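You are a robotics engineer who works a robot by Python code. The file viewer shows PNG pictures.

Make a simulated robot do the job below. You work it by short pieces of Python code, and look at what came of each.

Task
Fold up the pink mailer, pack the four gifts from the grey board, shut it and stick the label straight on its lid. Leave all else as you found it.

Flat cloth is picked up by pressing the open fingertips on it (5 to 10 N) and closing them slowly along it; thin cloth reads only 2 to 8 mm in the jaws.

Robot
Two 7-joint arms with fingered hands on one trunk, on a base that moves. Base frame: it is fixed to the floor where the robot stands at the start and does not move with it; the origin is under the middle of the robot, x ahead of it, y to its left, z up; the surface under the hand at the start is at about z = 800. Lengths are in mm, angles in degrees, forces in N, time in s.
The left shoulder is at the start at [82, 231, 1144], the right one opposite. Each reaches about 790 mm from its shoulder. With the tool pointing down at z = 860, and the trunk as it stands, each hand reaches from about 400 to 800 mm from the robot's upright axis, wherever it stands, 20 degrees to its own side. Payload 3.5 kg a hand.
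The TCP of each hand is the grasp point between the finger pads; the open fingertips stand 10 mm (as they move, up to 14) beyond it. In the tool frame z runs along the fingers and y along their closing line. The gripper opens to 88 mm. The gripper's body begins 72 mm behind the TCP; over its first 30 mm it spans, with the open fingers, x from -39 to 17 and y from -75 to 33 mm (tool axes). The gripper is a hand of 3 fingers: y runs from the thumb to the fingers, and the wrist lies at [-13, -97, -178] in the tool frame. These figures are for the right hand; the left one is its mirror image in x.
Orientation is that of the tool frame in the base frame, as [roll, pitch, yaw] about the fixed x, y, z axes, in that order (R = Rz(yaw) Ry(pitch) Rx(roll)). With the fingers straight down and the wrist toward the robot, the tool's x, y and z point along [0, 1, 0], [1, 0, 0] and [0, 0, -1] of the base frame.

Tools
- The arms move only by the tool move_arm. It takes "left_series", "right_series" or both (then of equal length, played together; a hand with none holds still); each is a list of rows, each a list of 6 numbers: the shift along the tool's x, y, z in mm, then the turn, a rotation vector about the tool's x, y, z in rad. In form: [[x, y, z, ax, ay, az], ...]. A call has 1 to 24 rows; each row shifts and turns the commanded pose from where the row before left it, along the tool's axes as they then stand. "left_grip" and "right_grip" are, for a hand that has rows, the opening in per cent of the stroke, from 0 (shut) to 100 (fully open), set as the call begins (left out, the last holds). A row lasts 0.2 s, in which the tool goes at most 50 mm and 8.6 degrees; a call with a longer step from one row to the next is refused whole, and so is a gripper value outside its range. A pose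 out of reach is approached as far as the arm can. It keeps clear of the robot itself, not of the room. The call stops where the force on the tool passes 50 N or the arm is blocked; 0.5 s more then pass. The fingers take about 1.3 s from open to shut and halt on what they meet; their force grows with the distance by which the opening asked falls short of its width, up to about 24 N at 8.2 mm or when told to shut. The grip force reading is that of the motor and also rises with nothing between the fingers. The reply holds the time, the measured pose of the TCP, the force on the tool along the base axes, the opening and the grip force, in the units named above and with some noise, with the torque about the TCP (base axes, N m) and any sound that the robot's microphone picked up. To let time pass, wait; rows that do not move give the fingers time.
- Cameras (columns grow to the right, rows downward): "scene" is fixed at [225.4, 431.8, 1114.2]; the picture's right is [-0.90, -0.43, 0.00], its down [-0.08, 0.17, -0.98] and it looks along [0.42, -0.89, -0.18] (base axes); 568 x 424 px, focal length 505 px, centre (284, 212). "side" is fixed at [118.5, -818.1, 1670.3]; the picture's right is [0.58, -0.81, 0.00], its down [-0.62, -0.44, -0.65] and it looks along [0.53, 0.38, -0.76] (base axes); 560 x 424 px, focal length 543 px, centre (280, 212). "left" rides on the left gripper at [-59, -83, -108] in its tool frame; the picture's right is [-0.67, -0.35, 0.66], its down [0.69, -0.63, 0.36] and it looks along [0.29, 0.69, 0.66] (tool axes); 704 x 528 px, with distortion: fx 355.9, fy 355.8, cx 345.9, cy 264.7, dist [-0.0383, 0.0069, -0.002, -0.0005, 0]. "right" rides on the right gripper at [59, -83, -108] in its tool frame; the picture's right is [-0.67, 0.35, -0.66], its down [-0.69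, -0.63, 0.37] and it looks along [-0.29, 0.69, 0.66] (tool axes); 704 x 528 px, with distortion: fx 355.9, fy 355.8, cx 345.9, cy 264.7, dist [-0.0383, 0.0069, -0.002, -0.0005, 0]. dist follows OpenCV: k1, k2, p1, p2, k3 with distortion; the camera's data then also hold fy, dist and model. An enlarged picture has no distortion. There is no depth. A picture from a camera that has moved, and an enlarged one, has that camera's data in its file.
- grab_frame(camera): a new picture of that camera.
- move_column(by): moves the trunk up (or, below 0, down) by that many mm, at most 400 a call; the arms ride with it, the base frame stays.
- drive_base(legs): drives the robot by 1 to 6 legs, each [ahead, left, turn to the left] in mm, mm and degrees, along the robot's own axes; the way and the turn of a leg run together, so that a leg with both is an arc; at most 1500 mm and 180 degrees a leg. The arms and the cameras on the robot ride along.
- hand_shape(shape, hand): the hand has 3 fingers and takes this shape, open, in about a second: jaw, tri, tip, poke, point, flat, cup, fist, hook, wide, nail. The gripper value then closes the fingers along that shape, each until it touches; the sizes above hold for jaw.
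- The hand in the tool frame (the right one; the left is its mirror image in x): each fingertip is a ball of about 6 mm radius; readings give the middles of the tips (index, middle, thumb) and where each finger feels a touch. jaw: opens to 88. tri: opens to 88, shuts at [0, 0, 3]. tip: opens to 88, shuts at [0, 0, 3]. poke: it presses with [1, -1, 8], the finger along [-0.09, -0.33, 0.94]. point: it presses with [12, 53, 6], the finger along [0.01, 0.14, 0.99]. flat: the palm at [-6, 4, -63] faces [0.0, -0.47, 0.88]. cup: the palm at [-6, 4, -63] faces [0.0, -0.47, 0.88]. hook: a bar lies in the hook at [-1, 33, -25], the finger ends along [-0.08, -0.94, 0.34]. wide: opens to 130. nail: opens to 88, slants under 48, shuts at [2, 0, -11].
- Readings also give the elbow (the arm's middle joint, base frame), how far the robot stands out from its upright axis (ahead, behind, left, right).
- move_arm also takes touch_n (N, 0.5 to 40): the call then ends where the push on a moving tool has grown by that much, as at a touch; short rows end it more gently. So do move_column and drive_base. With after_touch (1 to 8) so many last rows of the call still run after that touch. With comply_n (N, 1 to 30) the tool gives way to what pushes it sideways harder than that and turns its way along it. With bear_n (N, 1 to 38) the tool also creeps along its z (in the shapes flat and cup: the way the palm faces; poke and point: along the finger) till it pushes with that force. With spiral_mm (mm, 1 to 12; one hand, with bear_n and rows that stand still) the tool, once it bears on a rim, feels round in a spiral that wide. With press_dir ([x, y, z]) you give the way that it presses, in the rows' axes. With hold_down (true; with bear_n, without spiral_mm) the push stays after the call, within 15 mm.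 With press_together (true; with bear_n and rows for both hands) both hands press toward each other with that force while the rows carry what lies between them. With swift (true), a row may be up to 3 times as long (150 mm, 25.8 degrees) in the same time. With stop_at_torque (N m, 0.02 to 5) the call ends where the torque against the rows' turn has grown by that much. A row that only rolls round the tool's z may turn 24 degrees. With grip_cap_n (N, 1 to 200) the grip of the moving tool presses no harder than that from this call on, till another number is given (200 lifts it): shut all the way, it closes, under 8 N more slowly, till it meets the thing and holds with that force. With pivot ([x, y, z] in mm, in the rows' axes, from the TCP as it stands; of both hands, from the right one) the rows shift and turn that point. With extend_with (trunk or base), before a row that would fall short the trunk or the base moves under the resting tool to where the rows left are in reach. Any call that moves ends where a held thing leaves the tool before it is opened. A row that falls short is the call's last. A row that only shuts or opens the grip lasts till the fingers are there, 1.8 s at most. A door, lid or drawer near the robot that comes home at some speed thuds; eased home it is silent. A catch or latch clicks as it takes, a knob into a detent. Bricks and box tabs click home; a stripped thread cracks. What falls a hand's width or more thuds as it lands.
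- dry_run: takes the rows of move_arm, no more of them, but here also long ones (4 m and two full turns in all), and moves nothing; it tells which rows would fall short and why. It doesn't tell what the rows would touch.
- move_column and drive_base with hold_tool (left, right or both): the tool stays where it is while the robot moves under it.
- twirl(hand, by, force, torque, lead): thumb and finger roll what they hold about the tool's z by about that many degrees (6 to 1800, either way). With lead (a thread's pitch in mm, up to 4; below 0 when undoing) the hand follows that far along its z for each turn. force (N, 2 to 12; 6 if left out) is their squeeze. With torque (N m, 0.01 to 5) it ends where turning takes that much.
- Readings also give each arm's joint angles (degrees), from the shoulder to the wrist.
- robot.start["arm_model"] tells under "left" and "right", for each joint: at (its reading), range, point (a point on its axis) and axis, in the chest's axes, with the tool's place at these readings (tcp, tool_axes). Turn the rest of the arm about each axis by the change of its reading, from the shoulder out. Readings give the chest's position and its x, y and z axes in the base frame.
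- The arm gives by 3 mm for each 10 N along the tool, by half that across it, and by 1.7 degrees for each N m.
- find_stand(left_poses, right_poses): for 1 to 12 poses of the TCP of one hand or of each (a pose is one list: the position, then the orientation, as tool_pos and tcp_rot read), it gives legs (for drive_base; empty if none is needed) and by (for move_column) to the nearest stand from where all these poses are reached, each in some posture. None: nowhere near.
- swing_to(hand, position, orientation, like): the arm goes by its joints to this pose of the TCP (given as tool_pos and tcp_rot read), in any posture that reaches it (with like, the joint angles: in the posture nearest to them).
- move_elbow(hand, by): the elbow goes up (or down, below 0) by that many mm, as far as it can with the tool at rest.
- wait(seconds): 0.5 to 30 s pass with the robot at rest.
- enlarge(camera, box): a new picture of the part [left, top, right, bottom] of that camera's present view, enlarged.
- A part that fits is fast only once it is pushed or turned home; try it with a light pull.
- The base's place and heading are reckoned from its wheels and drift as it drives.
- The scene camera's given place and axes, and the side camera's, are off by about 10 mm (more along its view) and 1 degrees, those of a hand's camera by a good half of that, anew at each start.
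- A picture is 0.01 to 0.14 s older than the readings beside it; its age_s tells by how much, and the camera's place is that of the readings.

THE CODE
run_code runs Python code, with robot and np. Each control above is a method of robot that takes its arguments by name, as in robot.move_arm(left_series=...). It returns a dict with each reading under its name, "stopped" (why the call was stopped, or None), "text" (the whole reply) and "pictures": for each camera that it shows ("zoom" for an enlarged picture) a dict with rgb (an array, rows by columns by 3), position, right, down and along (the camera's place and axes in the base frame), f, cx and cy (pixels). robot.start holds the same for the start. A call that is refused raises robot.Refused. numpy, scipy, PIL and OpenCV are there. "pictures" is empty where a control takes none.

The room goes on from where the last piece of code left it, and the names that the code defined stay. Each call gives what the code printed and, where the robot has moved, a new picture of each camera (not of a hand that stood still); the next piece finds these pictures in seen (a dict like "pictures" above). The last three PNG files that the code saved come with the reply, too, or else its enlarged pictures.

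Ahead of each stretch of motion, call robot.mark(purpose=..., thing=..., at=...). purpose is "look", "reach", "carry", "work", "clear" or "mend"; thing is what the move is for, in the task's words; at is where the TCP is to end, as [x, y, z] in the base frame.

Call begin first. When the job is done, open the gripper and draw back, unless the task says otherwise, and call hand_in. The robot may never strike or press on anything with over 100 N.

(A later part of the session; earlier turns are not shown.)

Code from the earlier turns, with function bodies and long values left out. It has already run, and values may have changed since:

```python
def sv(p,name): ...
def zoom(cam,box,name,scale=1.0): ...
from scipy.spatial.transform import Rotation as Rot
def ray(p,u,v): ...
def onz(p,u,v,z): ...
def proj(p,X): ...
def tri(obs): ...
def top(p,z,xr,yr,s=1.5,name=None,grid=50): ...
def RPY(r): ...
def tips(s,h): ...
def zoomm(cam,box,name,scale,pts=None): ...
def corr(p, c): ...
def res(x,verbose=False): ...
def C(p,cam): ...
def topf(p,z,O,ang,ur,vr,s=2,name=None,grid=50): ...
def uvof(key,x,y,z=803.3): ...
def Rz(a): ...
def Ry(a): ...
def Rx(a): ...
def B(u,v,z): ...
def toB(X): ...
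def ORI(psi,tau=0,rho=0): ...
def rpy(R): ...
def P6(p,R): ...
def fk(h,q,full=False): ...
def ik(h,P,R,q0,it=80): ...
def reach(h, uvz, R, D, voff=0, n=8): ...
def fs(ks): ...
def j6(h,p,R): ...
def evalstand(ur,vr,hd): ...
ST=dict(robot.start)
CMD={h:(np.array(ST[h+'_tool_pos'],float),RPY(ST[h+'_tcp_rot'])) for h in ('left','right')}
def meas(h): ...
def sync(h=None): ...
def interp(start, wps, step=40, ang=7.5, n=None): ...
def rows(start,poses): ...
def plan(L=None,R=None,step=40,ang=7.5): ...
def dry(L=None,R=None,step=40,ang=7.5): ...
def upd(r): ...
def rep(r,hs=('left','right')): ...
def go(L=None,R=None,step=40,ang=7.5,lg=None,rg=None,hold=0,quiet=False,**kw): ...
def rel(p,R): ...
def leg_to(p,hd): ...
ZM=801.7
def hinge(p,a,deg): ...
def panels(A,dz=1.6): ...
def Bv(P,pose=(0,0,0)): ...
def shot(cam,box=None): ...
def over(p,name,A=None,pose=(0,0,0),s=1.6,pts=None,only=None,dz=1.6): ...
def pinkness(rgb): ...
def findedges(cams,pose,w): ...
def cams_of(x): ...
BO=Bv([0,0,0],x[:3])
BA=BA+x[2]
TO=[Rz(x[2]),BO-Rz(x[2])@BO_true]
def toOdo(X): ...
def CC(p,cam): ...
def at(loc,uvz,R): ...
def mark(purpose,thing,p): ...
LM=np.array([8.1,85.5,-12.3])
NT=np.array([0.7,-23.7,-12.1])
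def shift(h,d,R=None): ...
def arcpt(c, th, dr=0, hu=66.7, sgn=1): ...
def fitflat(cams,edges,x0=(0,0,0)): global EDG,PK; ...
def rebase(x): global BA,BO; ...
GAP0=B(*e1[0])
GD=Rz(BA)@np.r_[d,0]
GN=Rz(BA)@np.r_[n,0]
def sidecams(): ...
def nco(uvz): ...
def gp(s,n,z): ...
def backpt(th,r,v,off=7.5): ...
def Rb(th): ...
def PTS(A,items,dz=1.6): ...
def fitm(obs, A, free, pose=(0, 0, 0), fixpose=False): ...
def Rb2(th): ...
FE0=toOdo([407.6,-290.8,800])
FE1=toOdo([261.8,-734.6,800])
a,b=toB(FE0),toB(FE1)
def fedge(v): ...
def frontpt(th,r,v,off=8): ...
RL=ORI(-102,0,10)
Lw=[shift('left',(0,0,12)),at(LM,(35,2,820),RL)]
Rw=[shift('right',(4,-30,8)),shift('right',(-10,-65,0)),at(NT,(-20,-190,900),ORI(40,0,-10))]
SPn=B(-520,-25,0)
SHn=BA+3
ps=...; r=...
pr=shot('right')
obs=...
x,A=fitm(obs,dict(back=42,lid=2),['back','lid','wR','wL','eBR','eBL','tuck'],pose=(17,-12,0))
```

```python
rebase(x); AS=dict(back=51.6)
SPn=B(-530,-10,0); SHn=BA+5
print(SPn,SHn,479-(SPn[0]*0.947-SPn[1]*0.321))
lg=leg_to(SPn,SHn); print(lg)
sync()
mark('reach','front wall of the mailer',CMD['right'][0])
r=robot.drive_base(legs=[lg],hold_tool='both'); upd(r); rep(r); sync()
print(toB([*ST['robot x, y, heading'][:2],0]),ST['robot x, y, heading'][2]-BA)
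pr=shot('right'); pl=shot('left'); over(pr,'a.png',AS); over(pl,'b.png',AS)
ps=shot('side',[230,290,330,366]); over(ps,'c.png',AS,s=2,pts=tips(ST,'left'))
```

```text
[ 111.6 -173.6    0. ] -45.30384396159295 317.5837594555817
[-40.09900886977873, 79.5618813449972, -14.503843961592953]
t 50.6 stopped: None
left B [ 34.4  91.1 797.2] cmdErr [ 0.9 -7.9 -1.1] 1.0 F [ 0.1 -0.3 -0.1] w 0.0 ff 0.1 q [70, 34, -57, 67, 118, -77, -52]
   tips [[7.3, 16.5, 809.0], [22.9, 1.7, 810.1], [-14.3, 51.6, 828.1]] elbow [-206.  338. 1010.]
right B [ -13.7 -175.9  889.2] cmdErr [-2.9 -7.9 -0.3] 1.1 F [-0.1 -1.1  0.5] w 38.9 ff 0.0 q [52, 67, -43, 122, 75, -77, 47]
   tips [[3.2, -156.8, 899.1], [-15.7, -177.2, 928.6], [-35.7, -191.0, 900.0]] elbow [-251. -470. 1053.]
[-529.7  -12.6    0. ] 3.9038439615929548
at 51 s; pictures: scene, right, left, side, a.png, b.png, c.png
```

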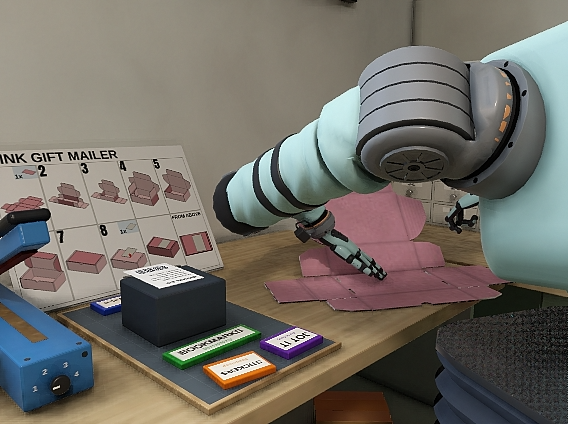

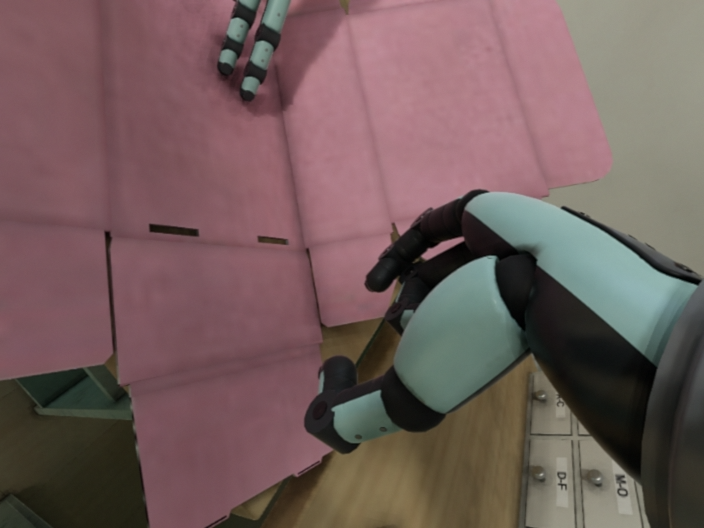

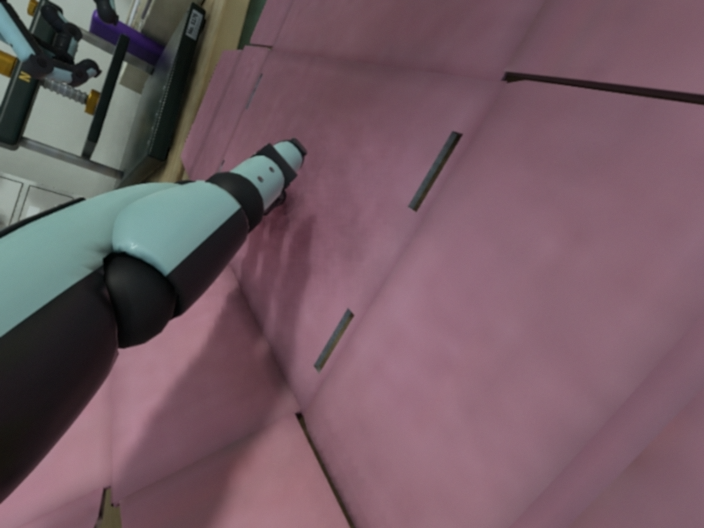

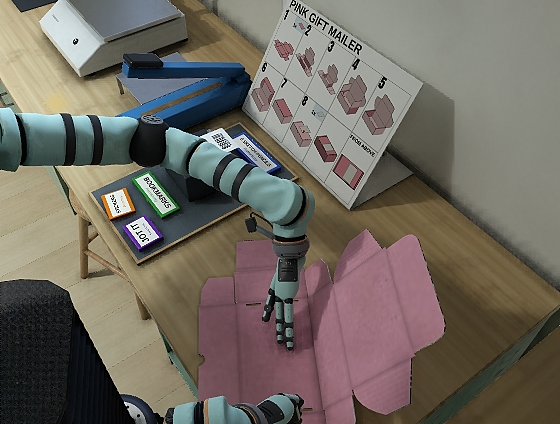

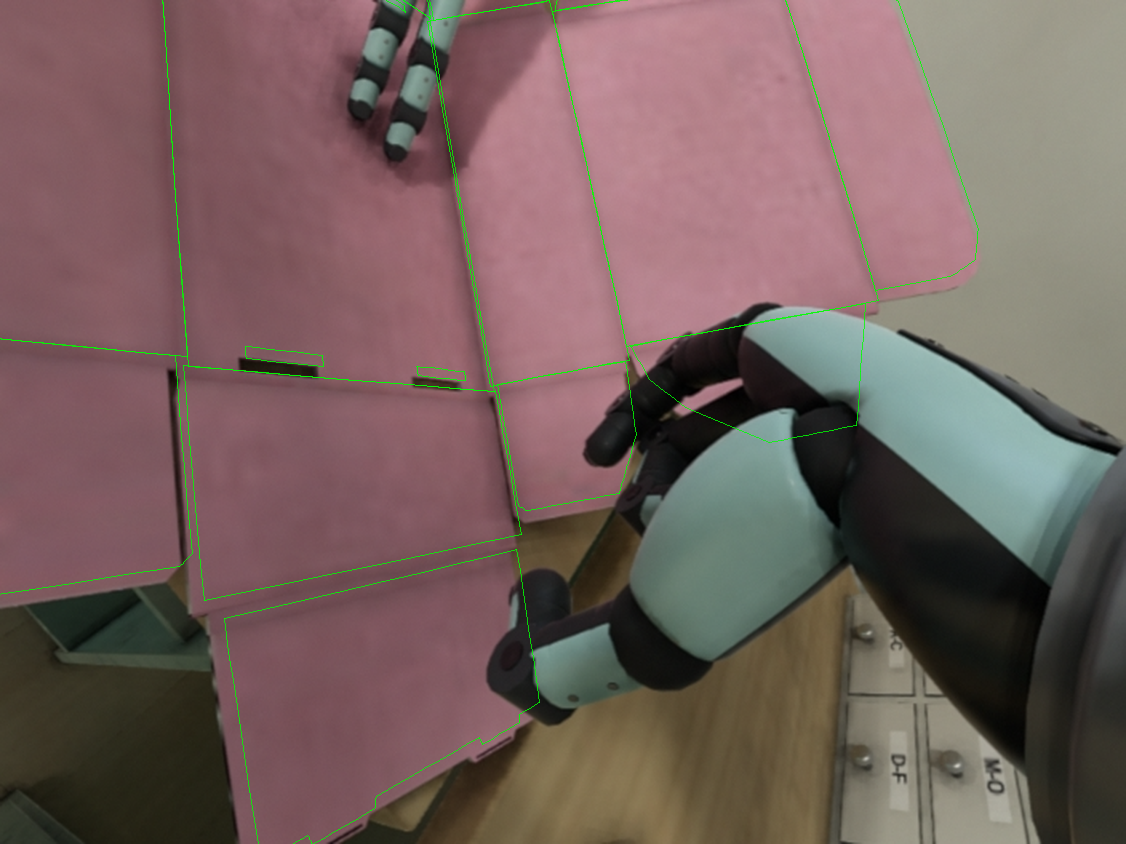

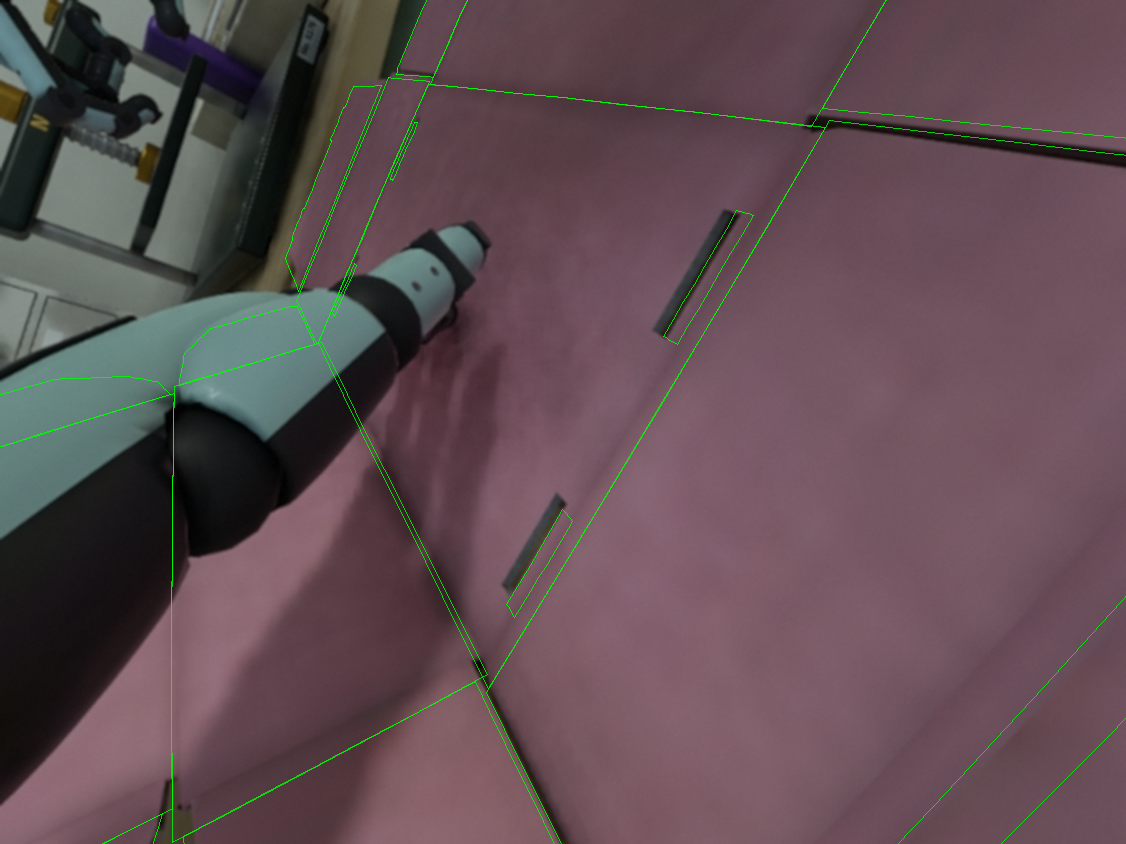

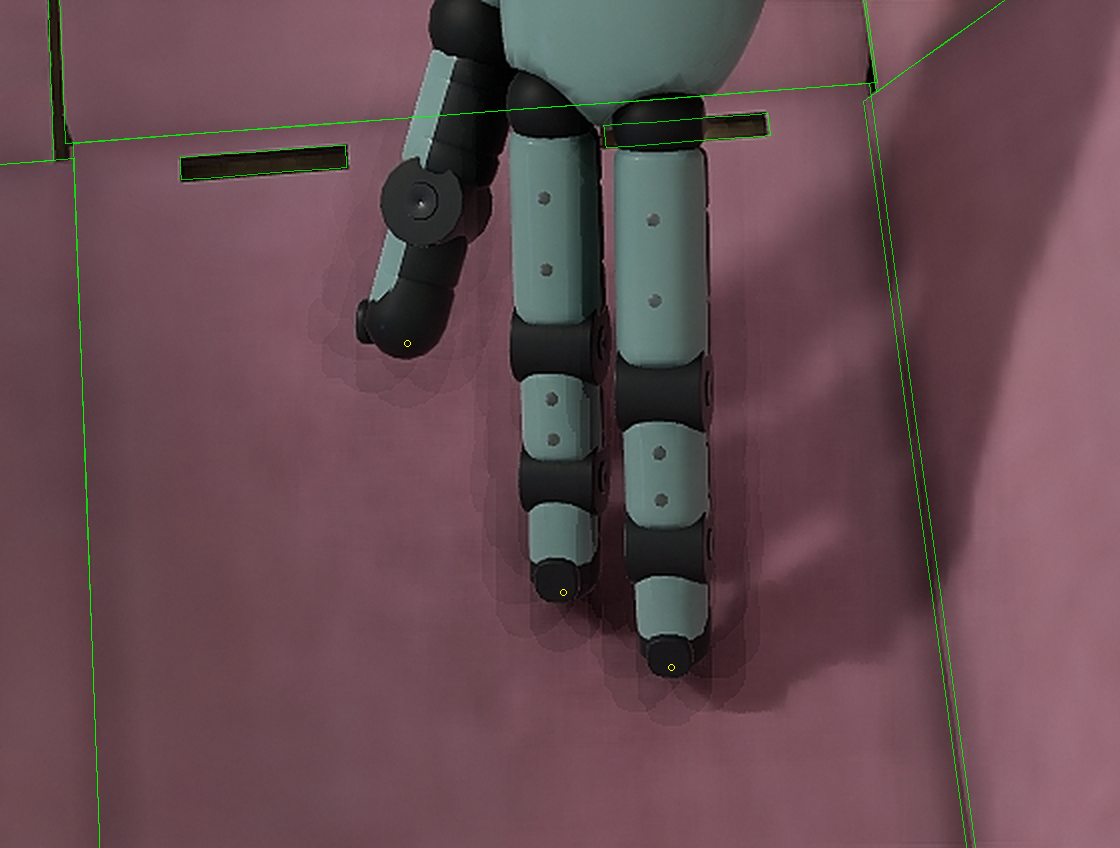

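```python
obs=[(pr,1.6,[(('floor',-49.1,-103.7),(239,370)),(('floor',-21.6,-99.4),(317,366)),(('floor',-21.6,-103.7),(319,377)),(('floor',49.1,-103.7),(461,390)),(('floor',21.6,-99.4),(412,376)),(('oR',-68,-177.3),(188,614)),(('lid',265,-98),(879,313)),(('eBR',73.5,-167),(526,522)),(('eFR',-73.5,-167),(163,582))]),
(pl,1.6,[(('floor',-49.1,99.4),(724,210)),(('floor',-49.1,103.7),(739,211)),(('floor',-21.6,99.4),(653,330)),(('floor',-21.6,103.7),(666,339)),(('floor',21.6,99.4),(556,493)),(('floor',49.1,99.4),(502,585)),(('floor',49.1,103.7),(508,596)),(('oL',68,177.3),(178,1000))][:-1])]
x,A=fitm(obs,AS,['back'],pose=(-1,-6,-0.5))
def drift(x):
    global TO,GAP0,GD,GN
    old=BO.copy(); rebase(x); M=Rz(x[2]); t=BO-M@old
    TO=[M@TO[0],M@TO[1]+t]; GAP0=M@GAP0+t; GD=M@GD; GN=M@GN
drift(x)
a,b=toB(toOdo([407.6,-290.8,800])),toB(toOdo([261.8,-734.6,800])); print(a,b)
print([(v,round(fedge(v),1)) for v in (0,-50,-70,-90,-105,-177,-250)])
p,R=CMD['left']; dn=[float(q) for q in R.T@np.array([0,0,-1.])]
t=shift('left',(0,0,-5))
mark('work','pink mailer',t[0])
r=go([t],hold=5,bear_n=18,press_dir=dn,hold_down=True)
Rf=ORI(42,15,-8)
W=[at(NT,(-120,-125,860),ORI(42,8,-8)),at(NT,(-156,-92,825),Rf),at(NT,(-156,-92,790),Rf),at(NT,frontpt(0,60,-82,12),Rf)]+[at(NT,frontpt(th,56,-75),Rf) for th in (45,90,140)]
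r=dry(R=W)
```

```text
pose [-1.75, -4.32, -0.72] {'back': 51.0} res [0.5, 0.4, 0.7, 0.8, 0.3, 0.7, 0.4, 1.1, 0.6, 1.2, 0.4, 0.5, 0.8, 0.7, 0.9, 1.3]
[-244.9  133.9  800. ] [  -2.3 -265.4  800. ]
[(0, np.float64(-163.5)), (-50, np.float64(-133.1)), (-70, np.float64(-121.0)), (-90, np.float64(-108.8)), (-105, np.float64(-99.7)), (-177, np.float64(-56.0)), (-250, np.float64(-11.6))]
t 52.3 stopped: None
left B [ 36.9  94.8 784.1] cmdErr [ 2.  -1.1 -8.1] 2.4 F [ 0.6  3.8 14.8] w 80.6 ff 0.1 q [68, 32, -55, 64, 119, -76, -56]
   tips [[8.5, 15.8, 806.6], [25.1, 2.4, 805.7], [-11.0, 55.8, 816.9]] elbow [-212.  331. 1001.]
  >> left_touch: [[-10.2, 83.2, -20.5], [8.8, 92.6, -17.9], -]
  >> left joints allow a turn about the tool's z of: [50.0, -180.0]
every row is in reach
right fingertips at the last pose, as now bent (base frame): [[424.0, -607.0, 855.0], [389.0, -606.0, 876.0], [375.0, -600.0, 842.0]]
at 52 s; pictures: scene, left, side
```

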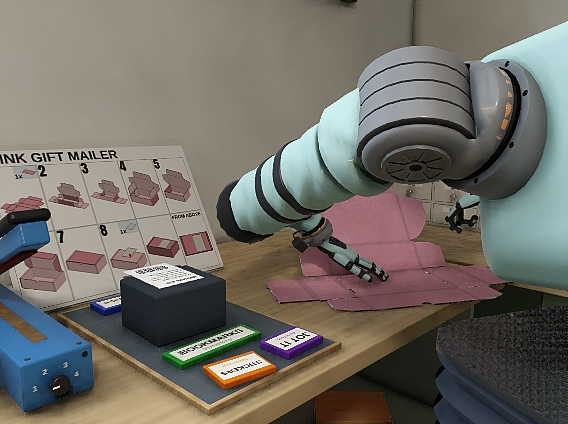

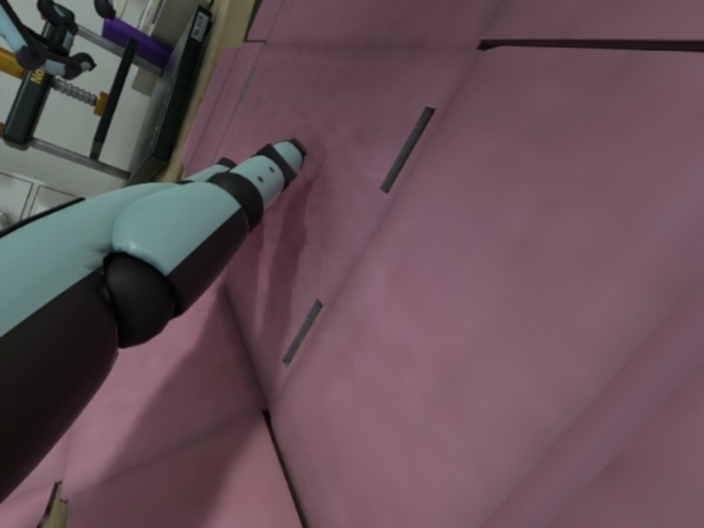

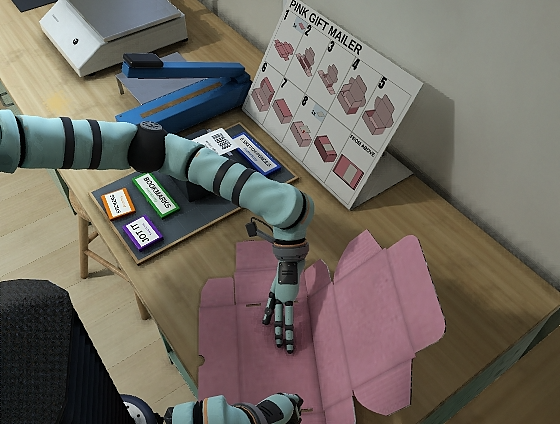

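```python
sync('right'); NT=np.array([0.7,-26.3,-11.3]); NI=np.array([0.7,26,-9.7])
Rf=ORI(28,27,-5)
def edgept(th,v,du=0.5,dz=-14):
    t=np.radians(th); return (-66.7-68.6*np.cos(t)+du,v,ZM+68.6*np.sin(t)+dz)
W0=[at(NT,(-110,-135,850),ORI(35,15,-7)),at(NT,(-152,-100,815),Rf),at(NT,(-151,-99,791),Rf),at(NT,(-137,-93,789),Rf)]
W1=[at(NT,edgept(th,v),Rf) for th,v in((8,-92),(18,-90),(30,-85),(42,-78),(54,-72))]+[at(NT,frontpt(th,56,v),Rf) for th,v in((66,-66),(78,-62),(90,-60),(102,-60),(114,-60),(125,-60),(135,-60))]
r=dry(R=W0+W1)
if 'short' not in r['text']:
    mark('reach','front wall of the mailer',W0[-1][0])
    r=go(R=W0[:2],step=35,quiet=True)
    r=go(R=W0[2:],step=8,touch_n=3)
    over(shot('right'),'a.png',AS,pts=tips(ST,'right'))
    over(shot('scene',[400,240,530,337]),'b.png',AS,s=2,pts=tips(ST,'right'))
```

```text
every row is in reach
right fingertips at the last pose, as now bent (base frame): [[429.0, -607.0, 867.0], [391.0, -597.0, 881.0], [386.0, -589.0, 845.0]]
t 56.1 stopped: None
right B [-111.5  -81.2  789. ] cmdErr [-0.5 -0.1 -2. ] 0.3 F [-0.3  0.1  2.7] w 39.0 ff 0.0 q [18, 44, -51, 132, -2, -69, 76]
   tips [[-97.8, -71.4, 810.0], [-127.7, -93.7, 822.8], [-137.7, -93.1, 786.7]] elbow [-354. -428.  890.]
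  >> left_touch: [[-11.0, 80.1, -16.5], [8.7, 88.8, -13.6], -]
  >> right_touch: [[4.0, 23.2, -4.0], -, -]
  >> right joints allow a turn about the tool's z of: [70.0, -120.0]
at 56 s; pictures: scene, right, left, side, a.png, b.png
```

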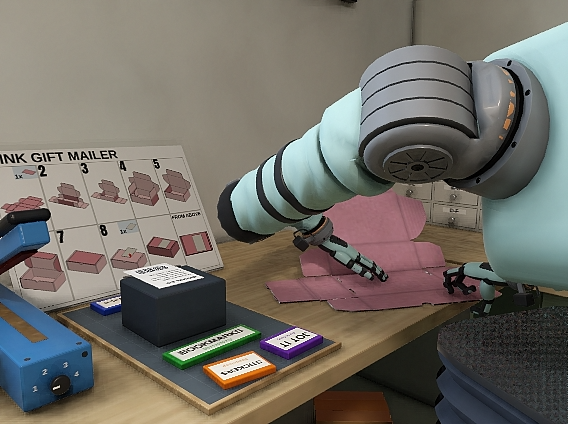

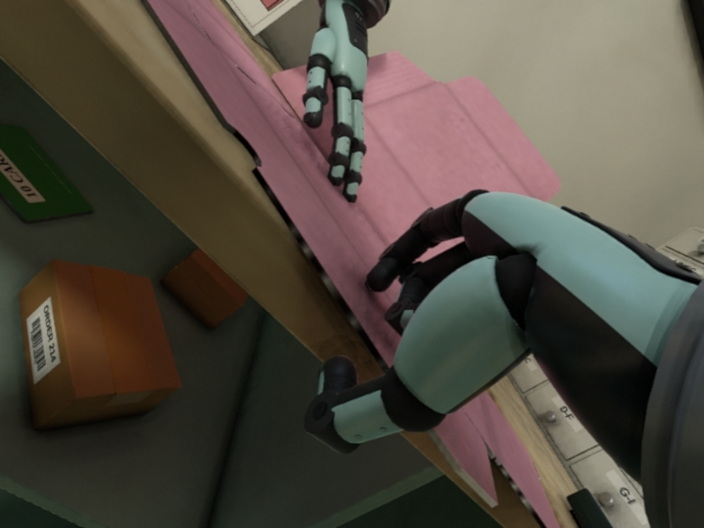

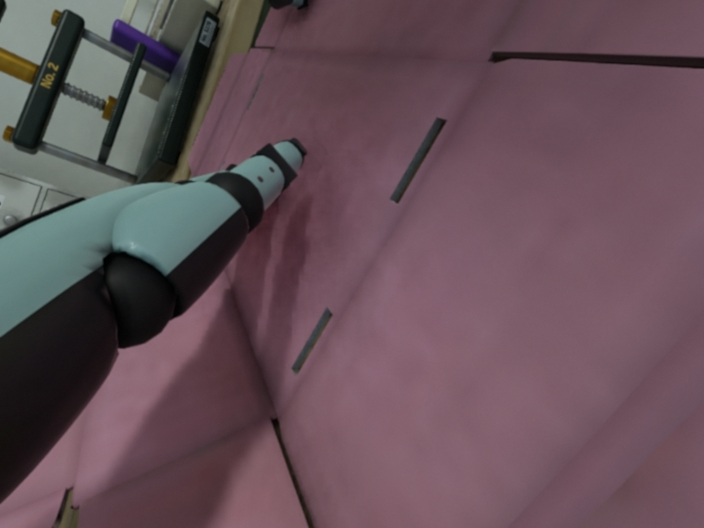

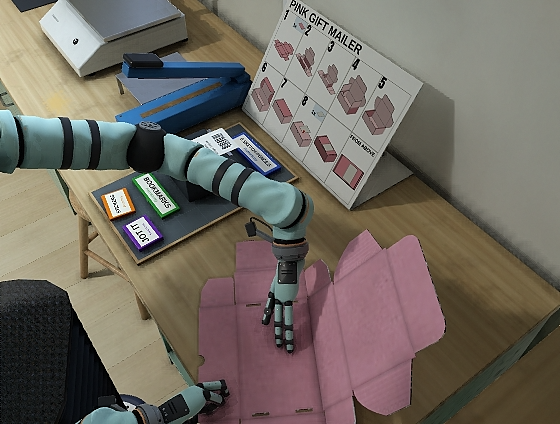

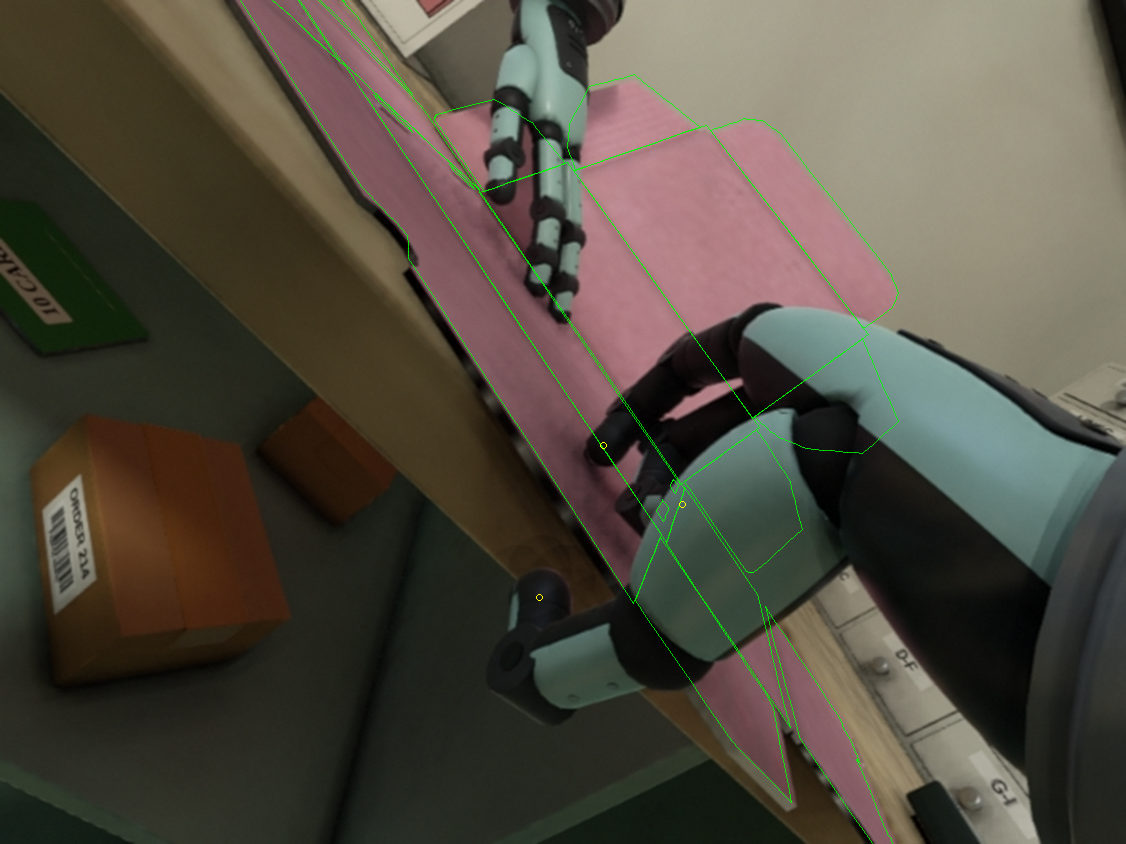

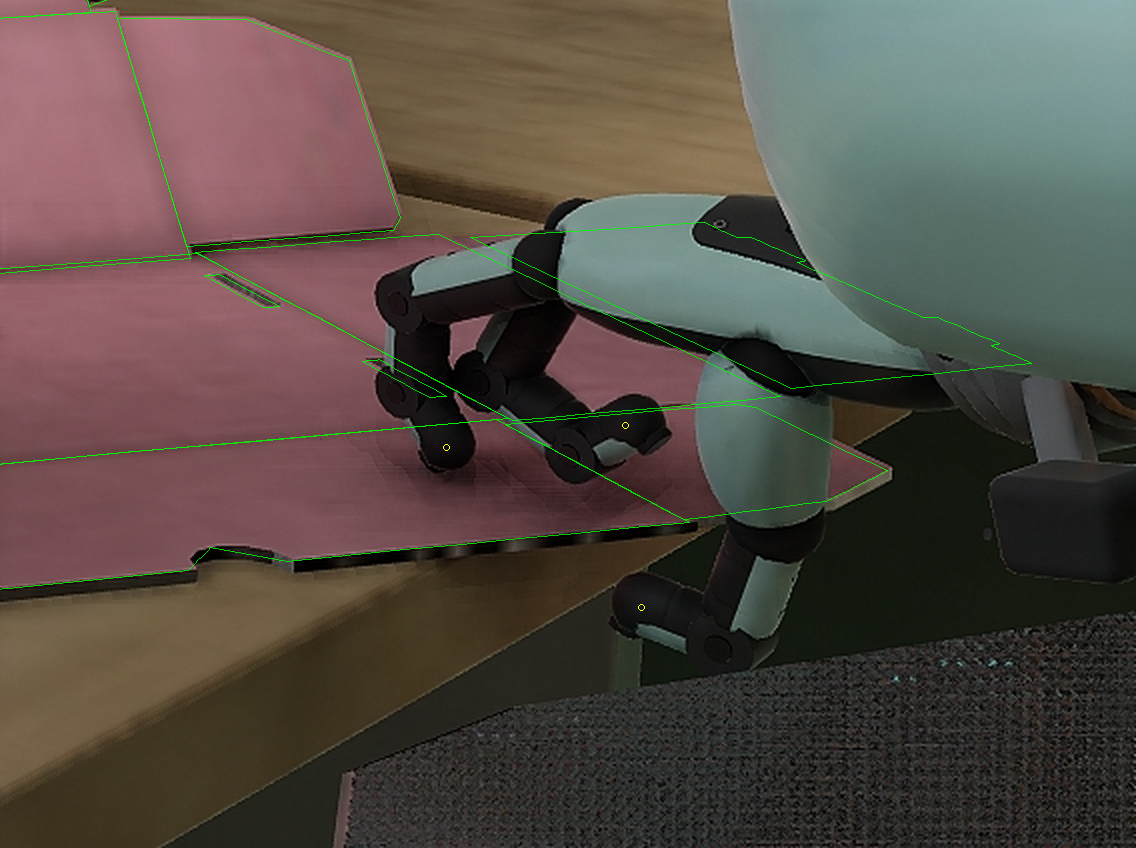

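```python
W1=[at(NT,(-127,-92,792),Rf)]+[at(NT,frontpt(th,r_,v),ORI(28,27-th/12,-5)) for th,r_,v in((8,58,-91),(18,58,-89),(30,58,-85),(42,58,-78),(54,58,-72),(66,57,-66),(78,57,-62),(90,57,-60),(102,57,-60),(114,57,-60),(125,57,-60),(135,57,-60))]
mark('work','front wall of the mailer',W1[-1][0])
r=go(R=W1,step=16,hold=4)
print(np.array(r.get('right_mean force'))@Rz(BA),np.array(r.get('left_mean force'))@Rz(BA))
AS['front']=135
over(shot('right'),'a.png',AS,pts=tips(ST,'right'))
over(shot('side',[180,230,436,424]),'b.png',AS,s=2,pts=tips(ST,'right'))
for k in range(3):
    r=robot.wait(seconds=2.0); upd(r); print(r['t'],np.round(np.array(r.get('right_mean force',r['right_contact_force']))@Rz(BA),2).tolist())
```

```text
t 60.0 stopped: None
right B [ -6.8 -48.5 841.9] cmdErr [-0.6 -0.3 -2.1] 0.4 F [-1.3  1.8  3.7] w 40.9 ff 0.1 q [42, 37, -42, 119, 38, -85, 67]
   tips [[10.1, -36.9, 859.2], [-16.8, -57.6, 878.9], [-35.3, -58.7, 845.5]] elbow [-245. -370.  916.]
  >> left_touch: [[-9.8, 79.4, -16.6], [9.5, 88.7, -13.1], -]
  >> right_touch: [-, -, [1.6, -23.5, -4.7]]
  >> right joints allow a turn about the tool's z of: [80.0, -290.0]
[-2.2  0.6  2.6] [ 0.  -1.9 17.9]
62.0 [-1.33, -0.24, 2.99]
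64.0 [-2.97, 1.35, 2.06]
66.0 [-2.88, 1.25, 2.04]
at 66 s; pictures: scene, right, left, side, a.png, b.png
```

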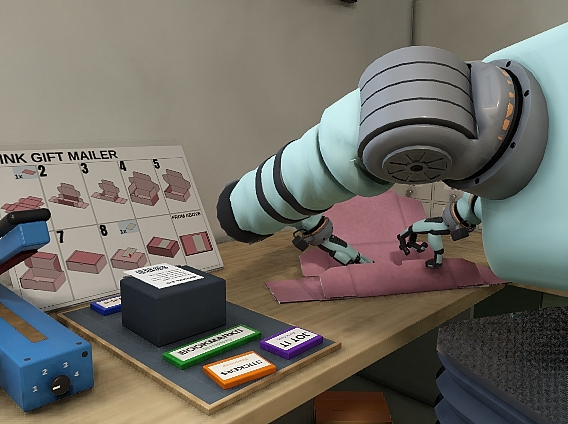

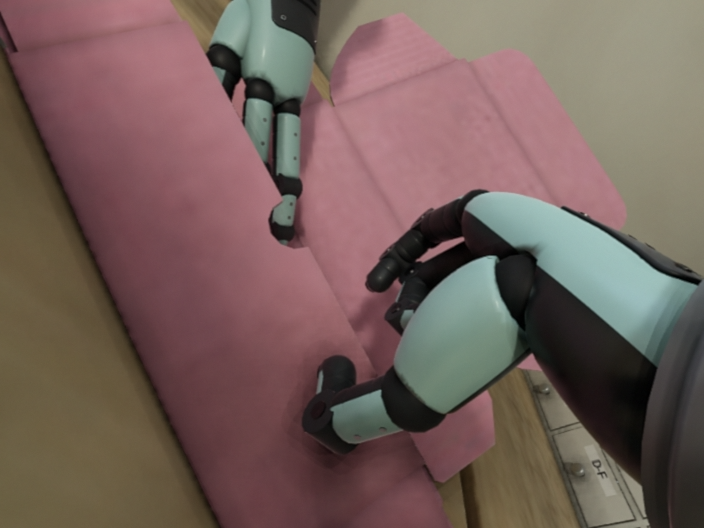

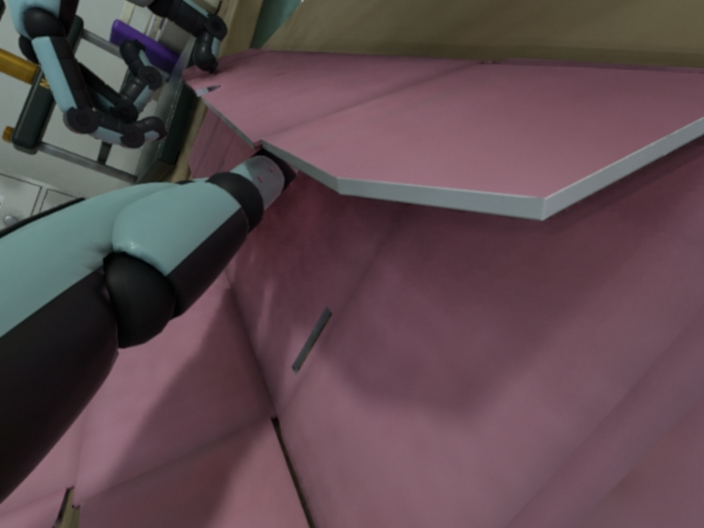

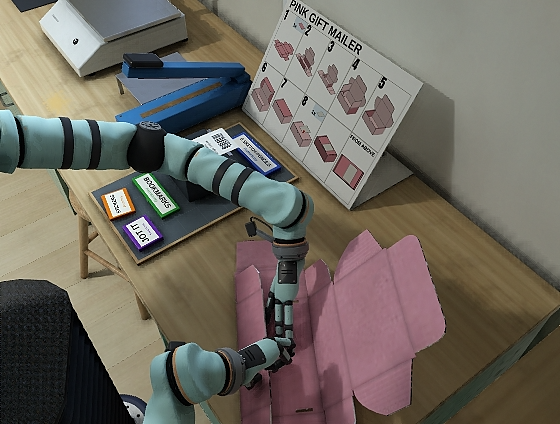

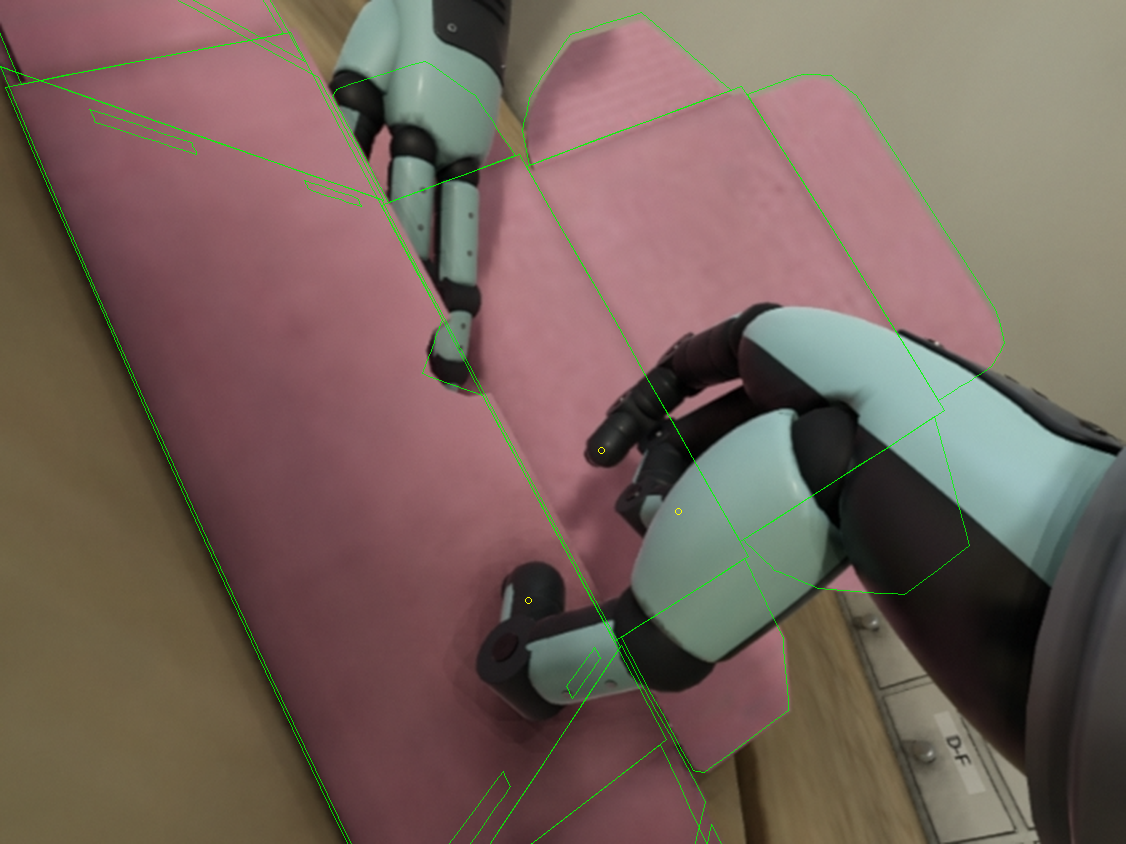

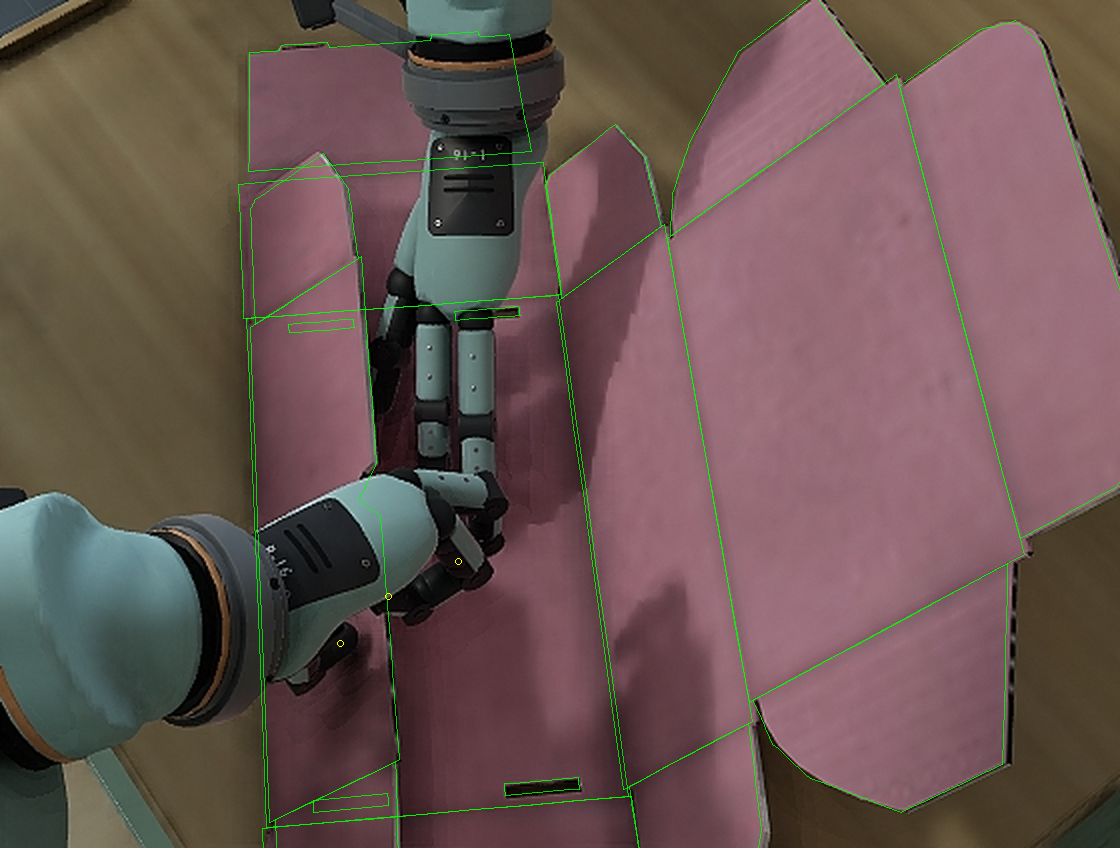

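```python
sync('left'); p,R=CMD['left']; dn=[float(q) for q in R.T@np.array([0,0,-1.])]
piv=tips(ST,'left')[:2].mean(0)
M=Rz(BA)@Rz(-8)@Rot.from_rotvec(np.radians(8)*np.array([0.2,1,0])/1.02).as_matrix()@Rz(-BA)
t=(piv+M@(p-piv),M@R)
print(toB(t[0]),toB(t[0]+t[1]@np.array([-34,47,-39.])))
r=dry([t])
if 'short' not in r['text']:
    mark('work','pink mailer',t[0])
    r=go([t],ang=3,hold=2,bear_n=15,press_dir=dn,hold_down=True)
    W=[at(NT,frontpt(th,57,-60),ORI(28,15,-5)) for th in (143,150,157)]
    mark('work','front wall of the mailer',W[-1][0])
    r=go(R=W,step=7,hold=4)
    print(np.array(r.get('right_mean force'))@Rz(BA),np.array(r.get('left_mean force'))@Rz(BA))
    AS['front']=157
    over(shot('left'),'a.png',AS)
    over(shot('side',[180,230,436,424]),'b.png',AS,s=2,pts=tips(ST,'right'))
```

```text
[ 42.9  90.3 787.2] [ -5.1  57.3 825.8]
every row is in reach
left fingertips at the last pose, as now bent (base frame): [[473.0, -570.0, 795.0], [472.0, -591.0, 791.0], [496.0, -536.0, 815.0]]
t 67.7 stopped: None
left B [ 44.8  91.8 789. ] cmdErr [1.9 1.5 1.8] 0.5 F [ 1.7  0.3 17.2] w 0.0 ff 0.0 q [76, 21, -55, 38, 131, -95, -63]
   tips [[9.6, 17.9, 810.6], [24.0, 5.0, 805.6], [-3.0, 58.3, 827.5]] elbow [-185.  270. 1023.]
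  >> left_touch: [-, [8.3, 88.7, -14.3], -]
  >> right_touch: [-, -, [-2.2, -22.6, -4.0]]
  >> left joints allow a turn about the tool's z of: [10.0, -200.0]
t 70.2 stopped: None
right B [  0.7 -48.7 834.1] cmdErr [-7.7 -0.5  6.8] 0.7 F [-16.3  -5.1  21.4] w 39.9 ff 0.0 q [43, 37, -43, 115, 38, -83, 65]
   tips [[18.1, -37.0, 851.0], [-8.5, -57.7, 871.4], [-24.4, -59.8, 839.6]] elbow [-240. -365.  919.]
  >> left_touch: [-, [10.1, 87.5, -12.4], -]
  >> right_touch: [-, -, [-0.4, -22.4, -4.5]]
  >> right joints allow a turn about the tool's z of: [80.0, -290.0]
[-15.8  -4.2  20.9] [ 4.4  0.6 15.2]
at 70 s; pictures: scene, right, left, side, a.png, b.png
```

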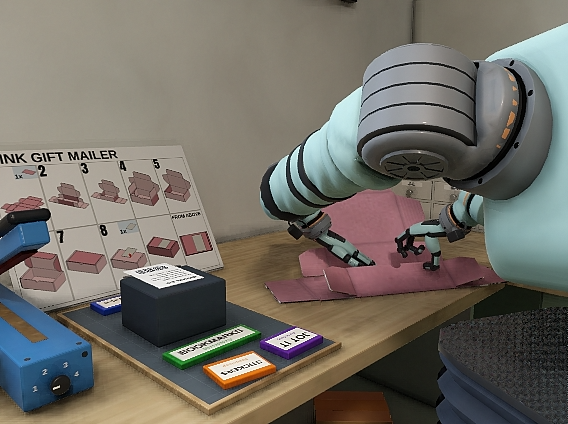

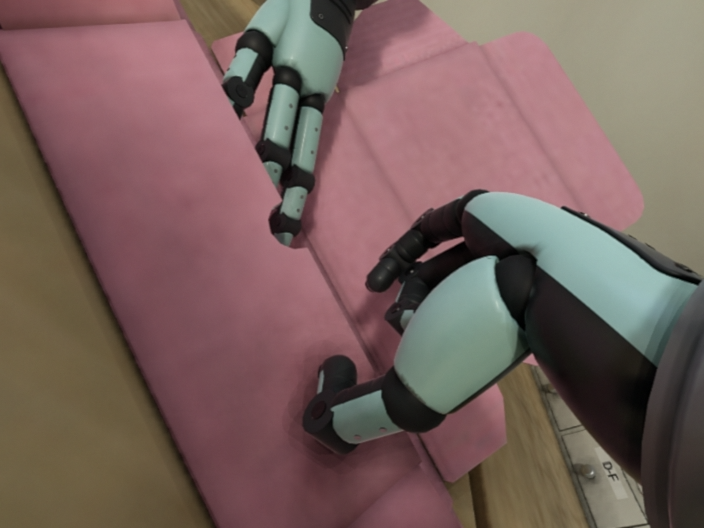

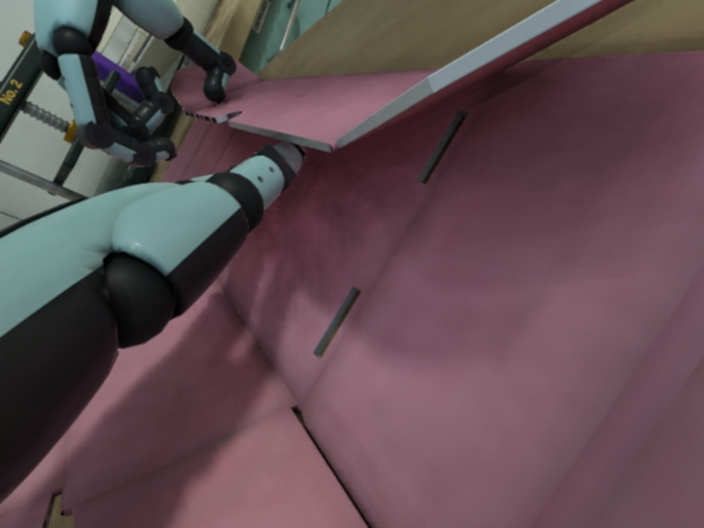

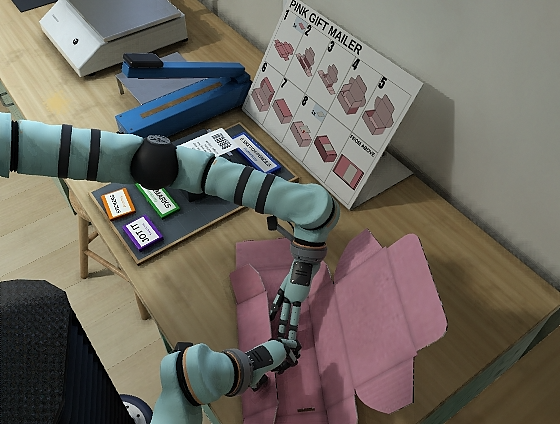

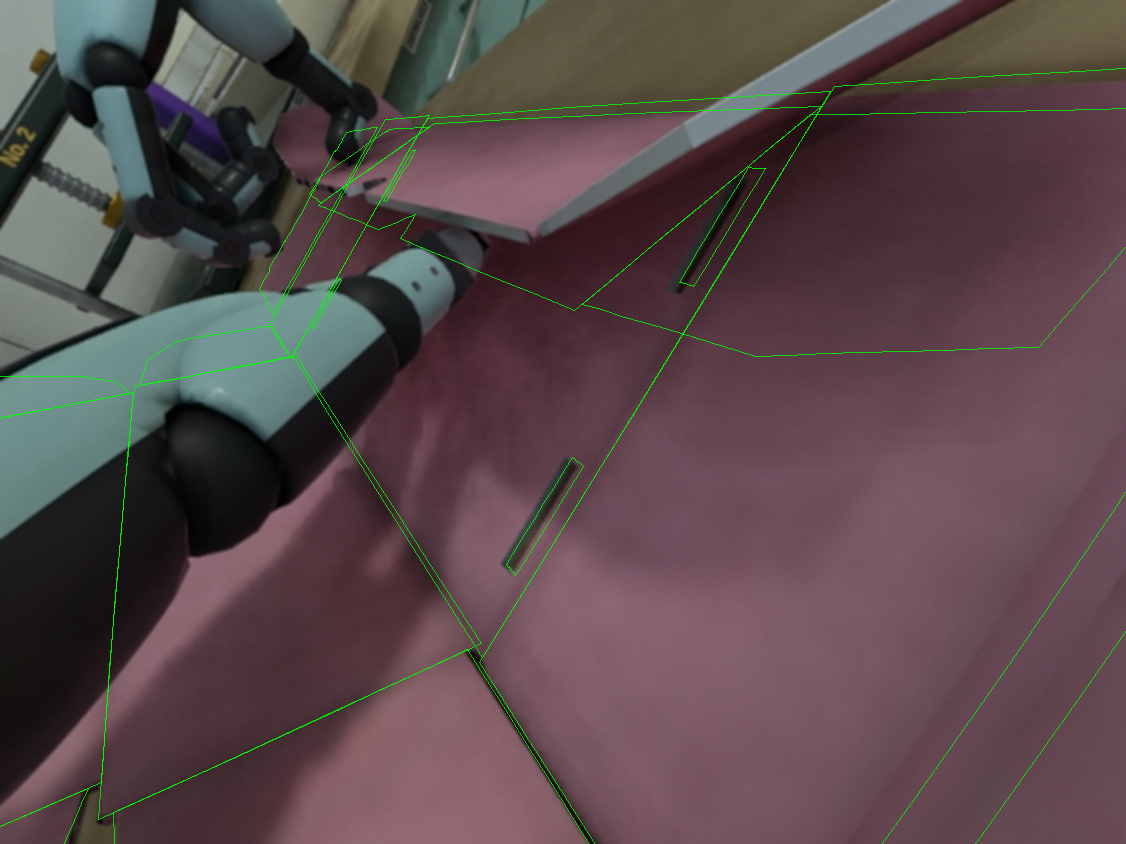

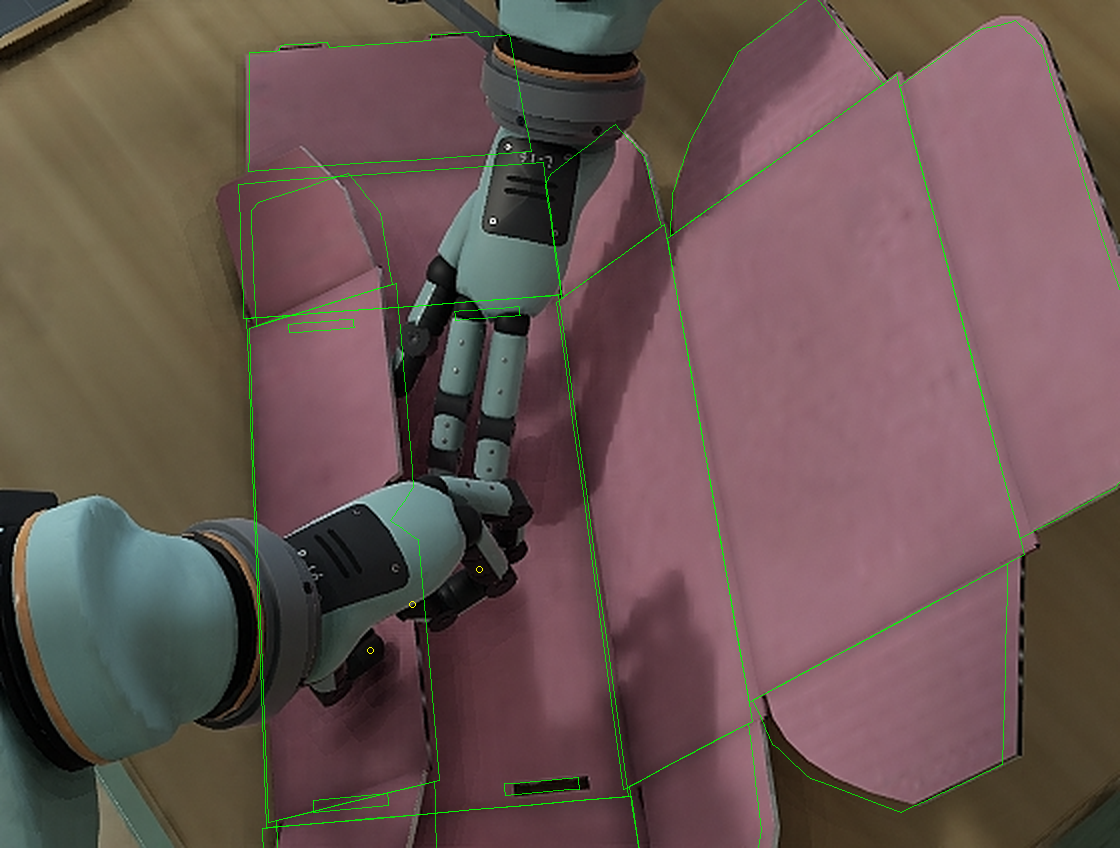

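```python
W=[at(NT,frontpt(th,r_,v),ORI(28,15,-5)) for th,r_,v in((145,57,-60),(130,57,-60),(112,58,-62),(94,58,-66),(76,59,-72),(56,60,-80))]
mark('clear','front wall of the mailer',W[-1][0])
r=go(R=W,step=22,hold=1)
AS['front']=75
pl=shot('left'); over(pl,'a.png',AS)
ps=shot('side',[180,230,436,424]); over(ps,'b.png',AS,s=2,pts=tips(ST,'right'))
pc=shot('scene',[255,185,515,379]); over(pc,'c.png',AS,s=2)
```

```text
t 72.8 stopped: None
right B [-79.8 -66.1 839.8] cmdErr [ 1.3  2.1 -3.2] 0.2 F [ 1.8 -0.   0.7] w 39.9 ff 0.0 q [33, 40, -44, 133, 35, -94, 73]
   tips [[-62.6, -54.3, 856.8], [-90.1, -76.4, 876.6], [-104.9, -78.7, 843.8]] elbow [-287. -390.  900.]
  >> left_touch: [-, [9.1, 88.9, -14.2], -]
  >> right_touch: [-, [-5.7, -3.8, -26.6], -]
  >> right joints allow a turn about the tool's z of: [70.0, -310.0]
at 73 s; pictures: scene, right, side, a.png, b.png, c.png
```

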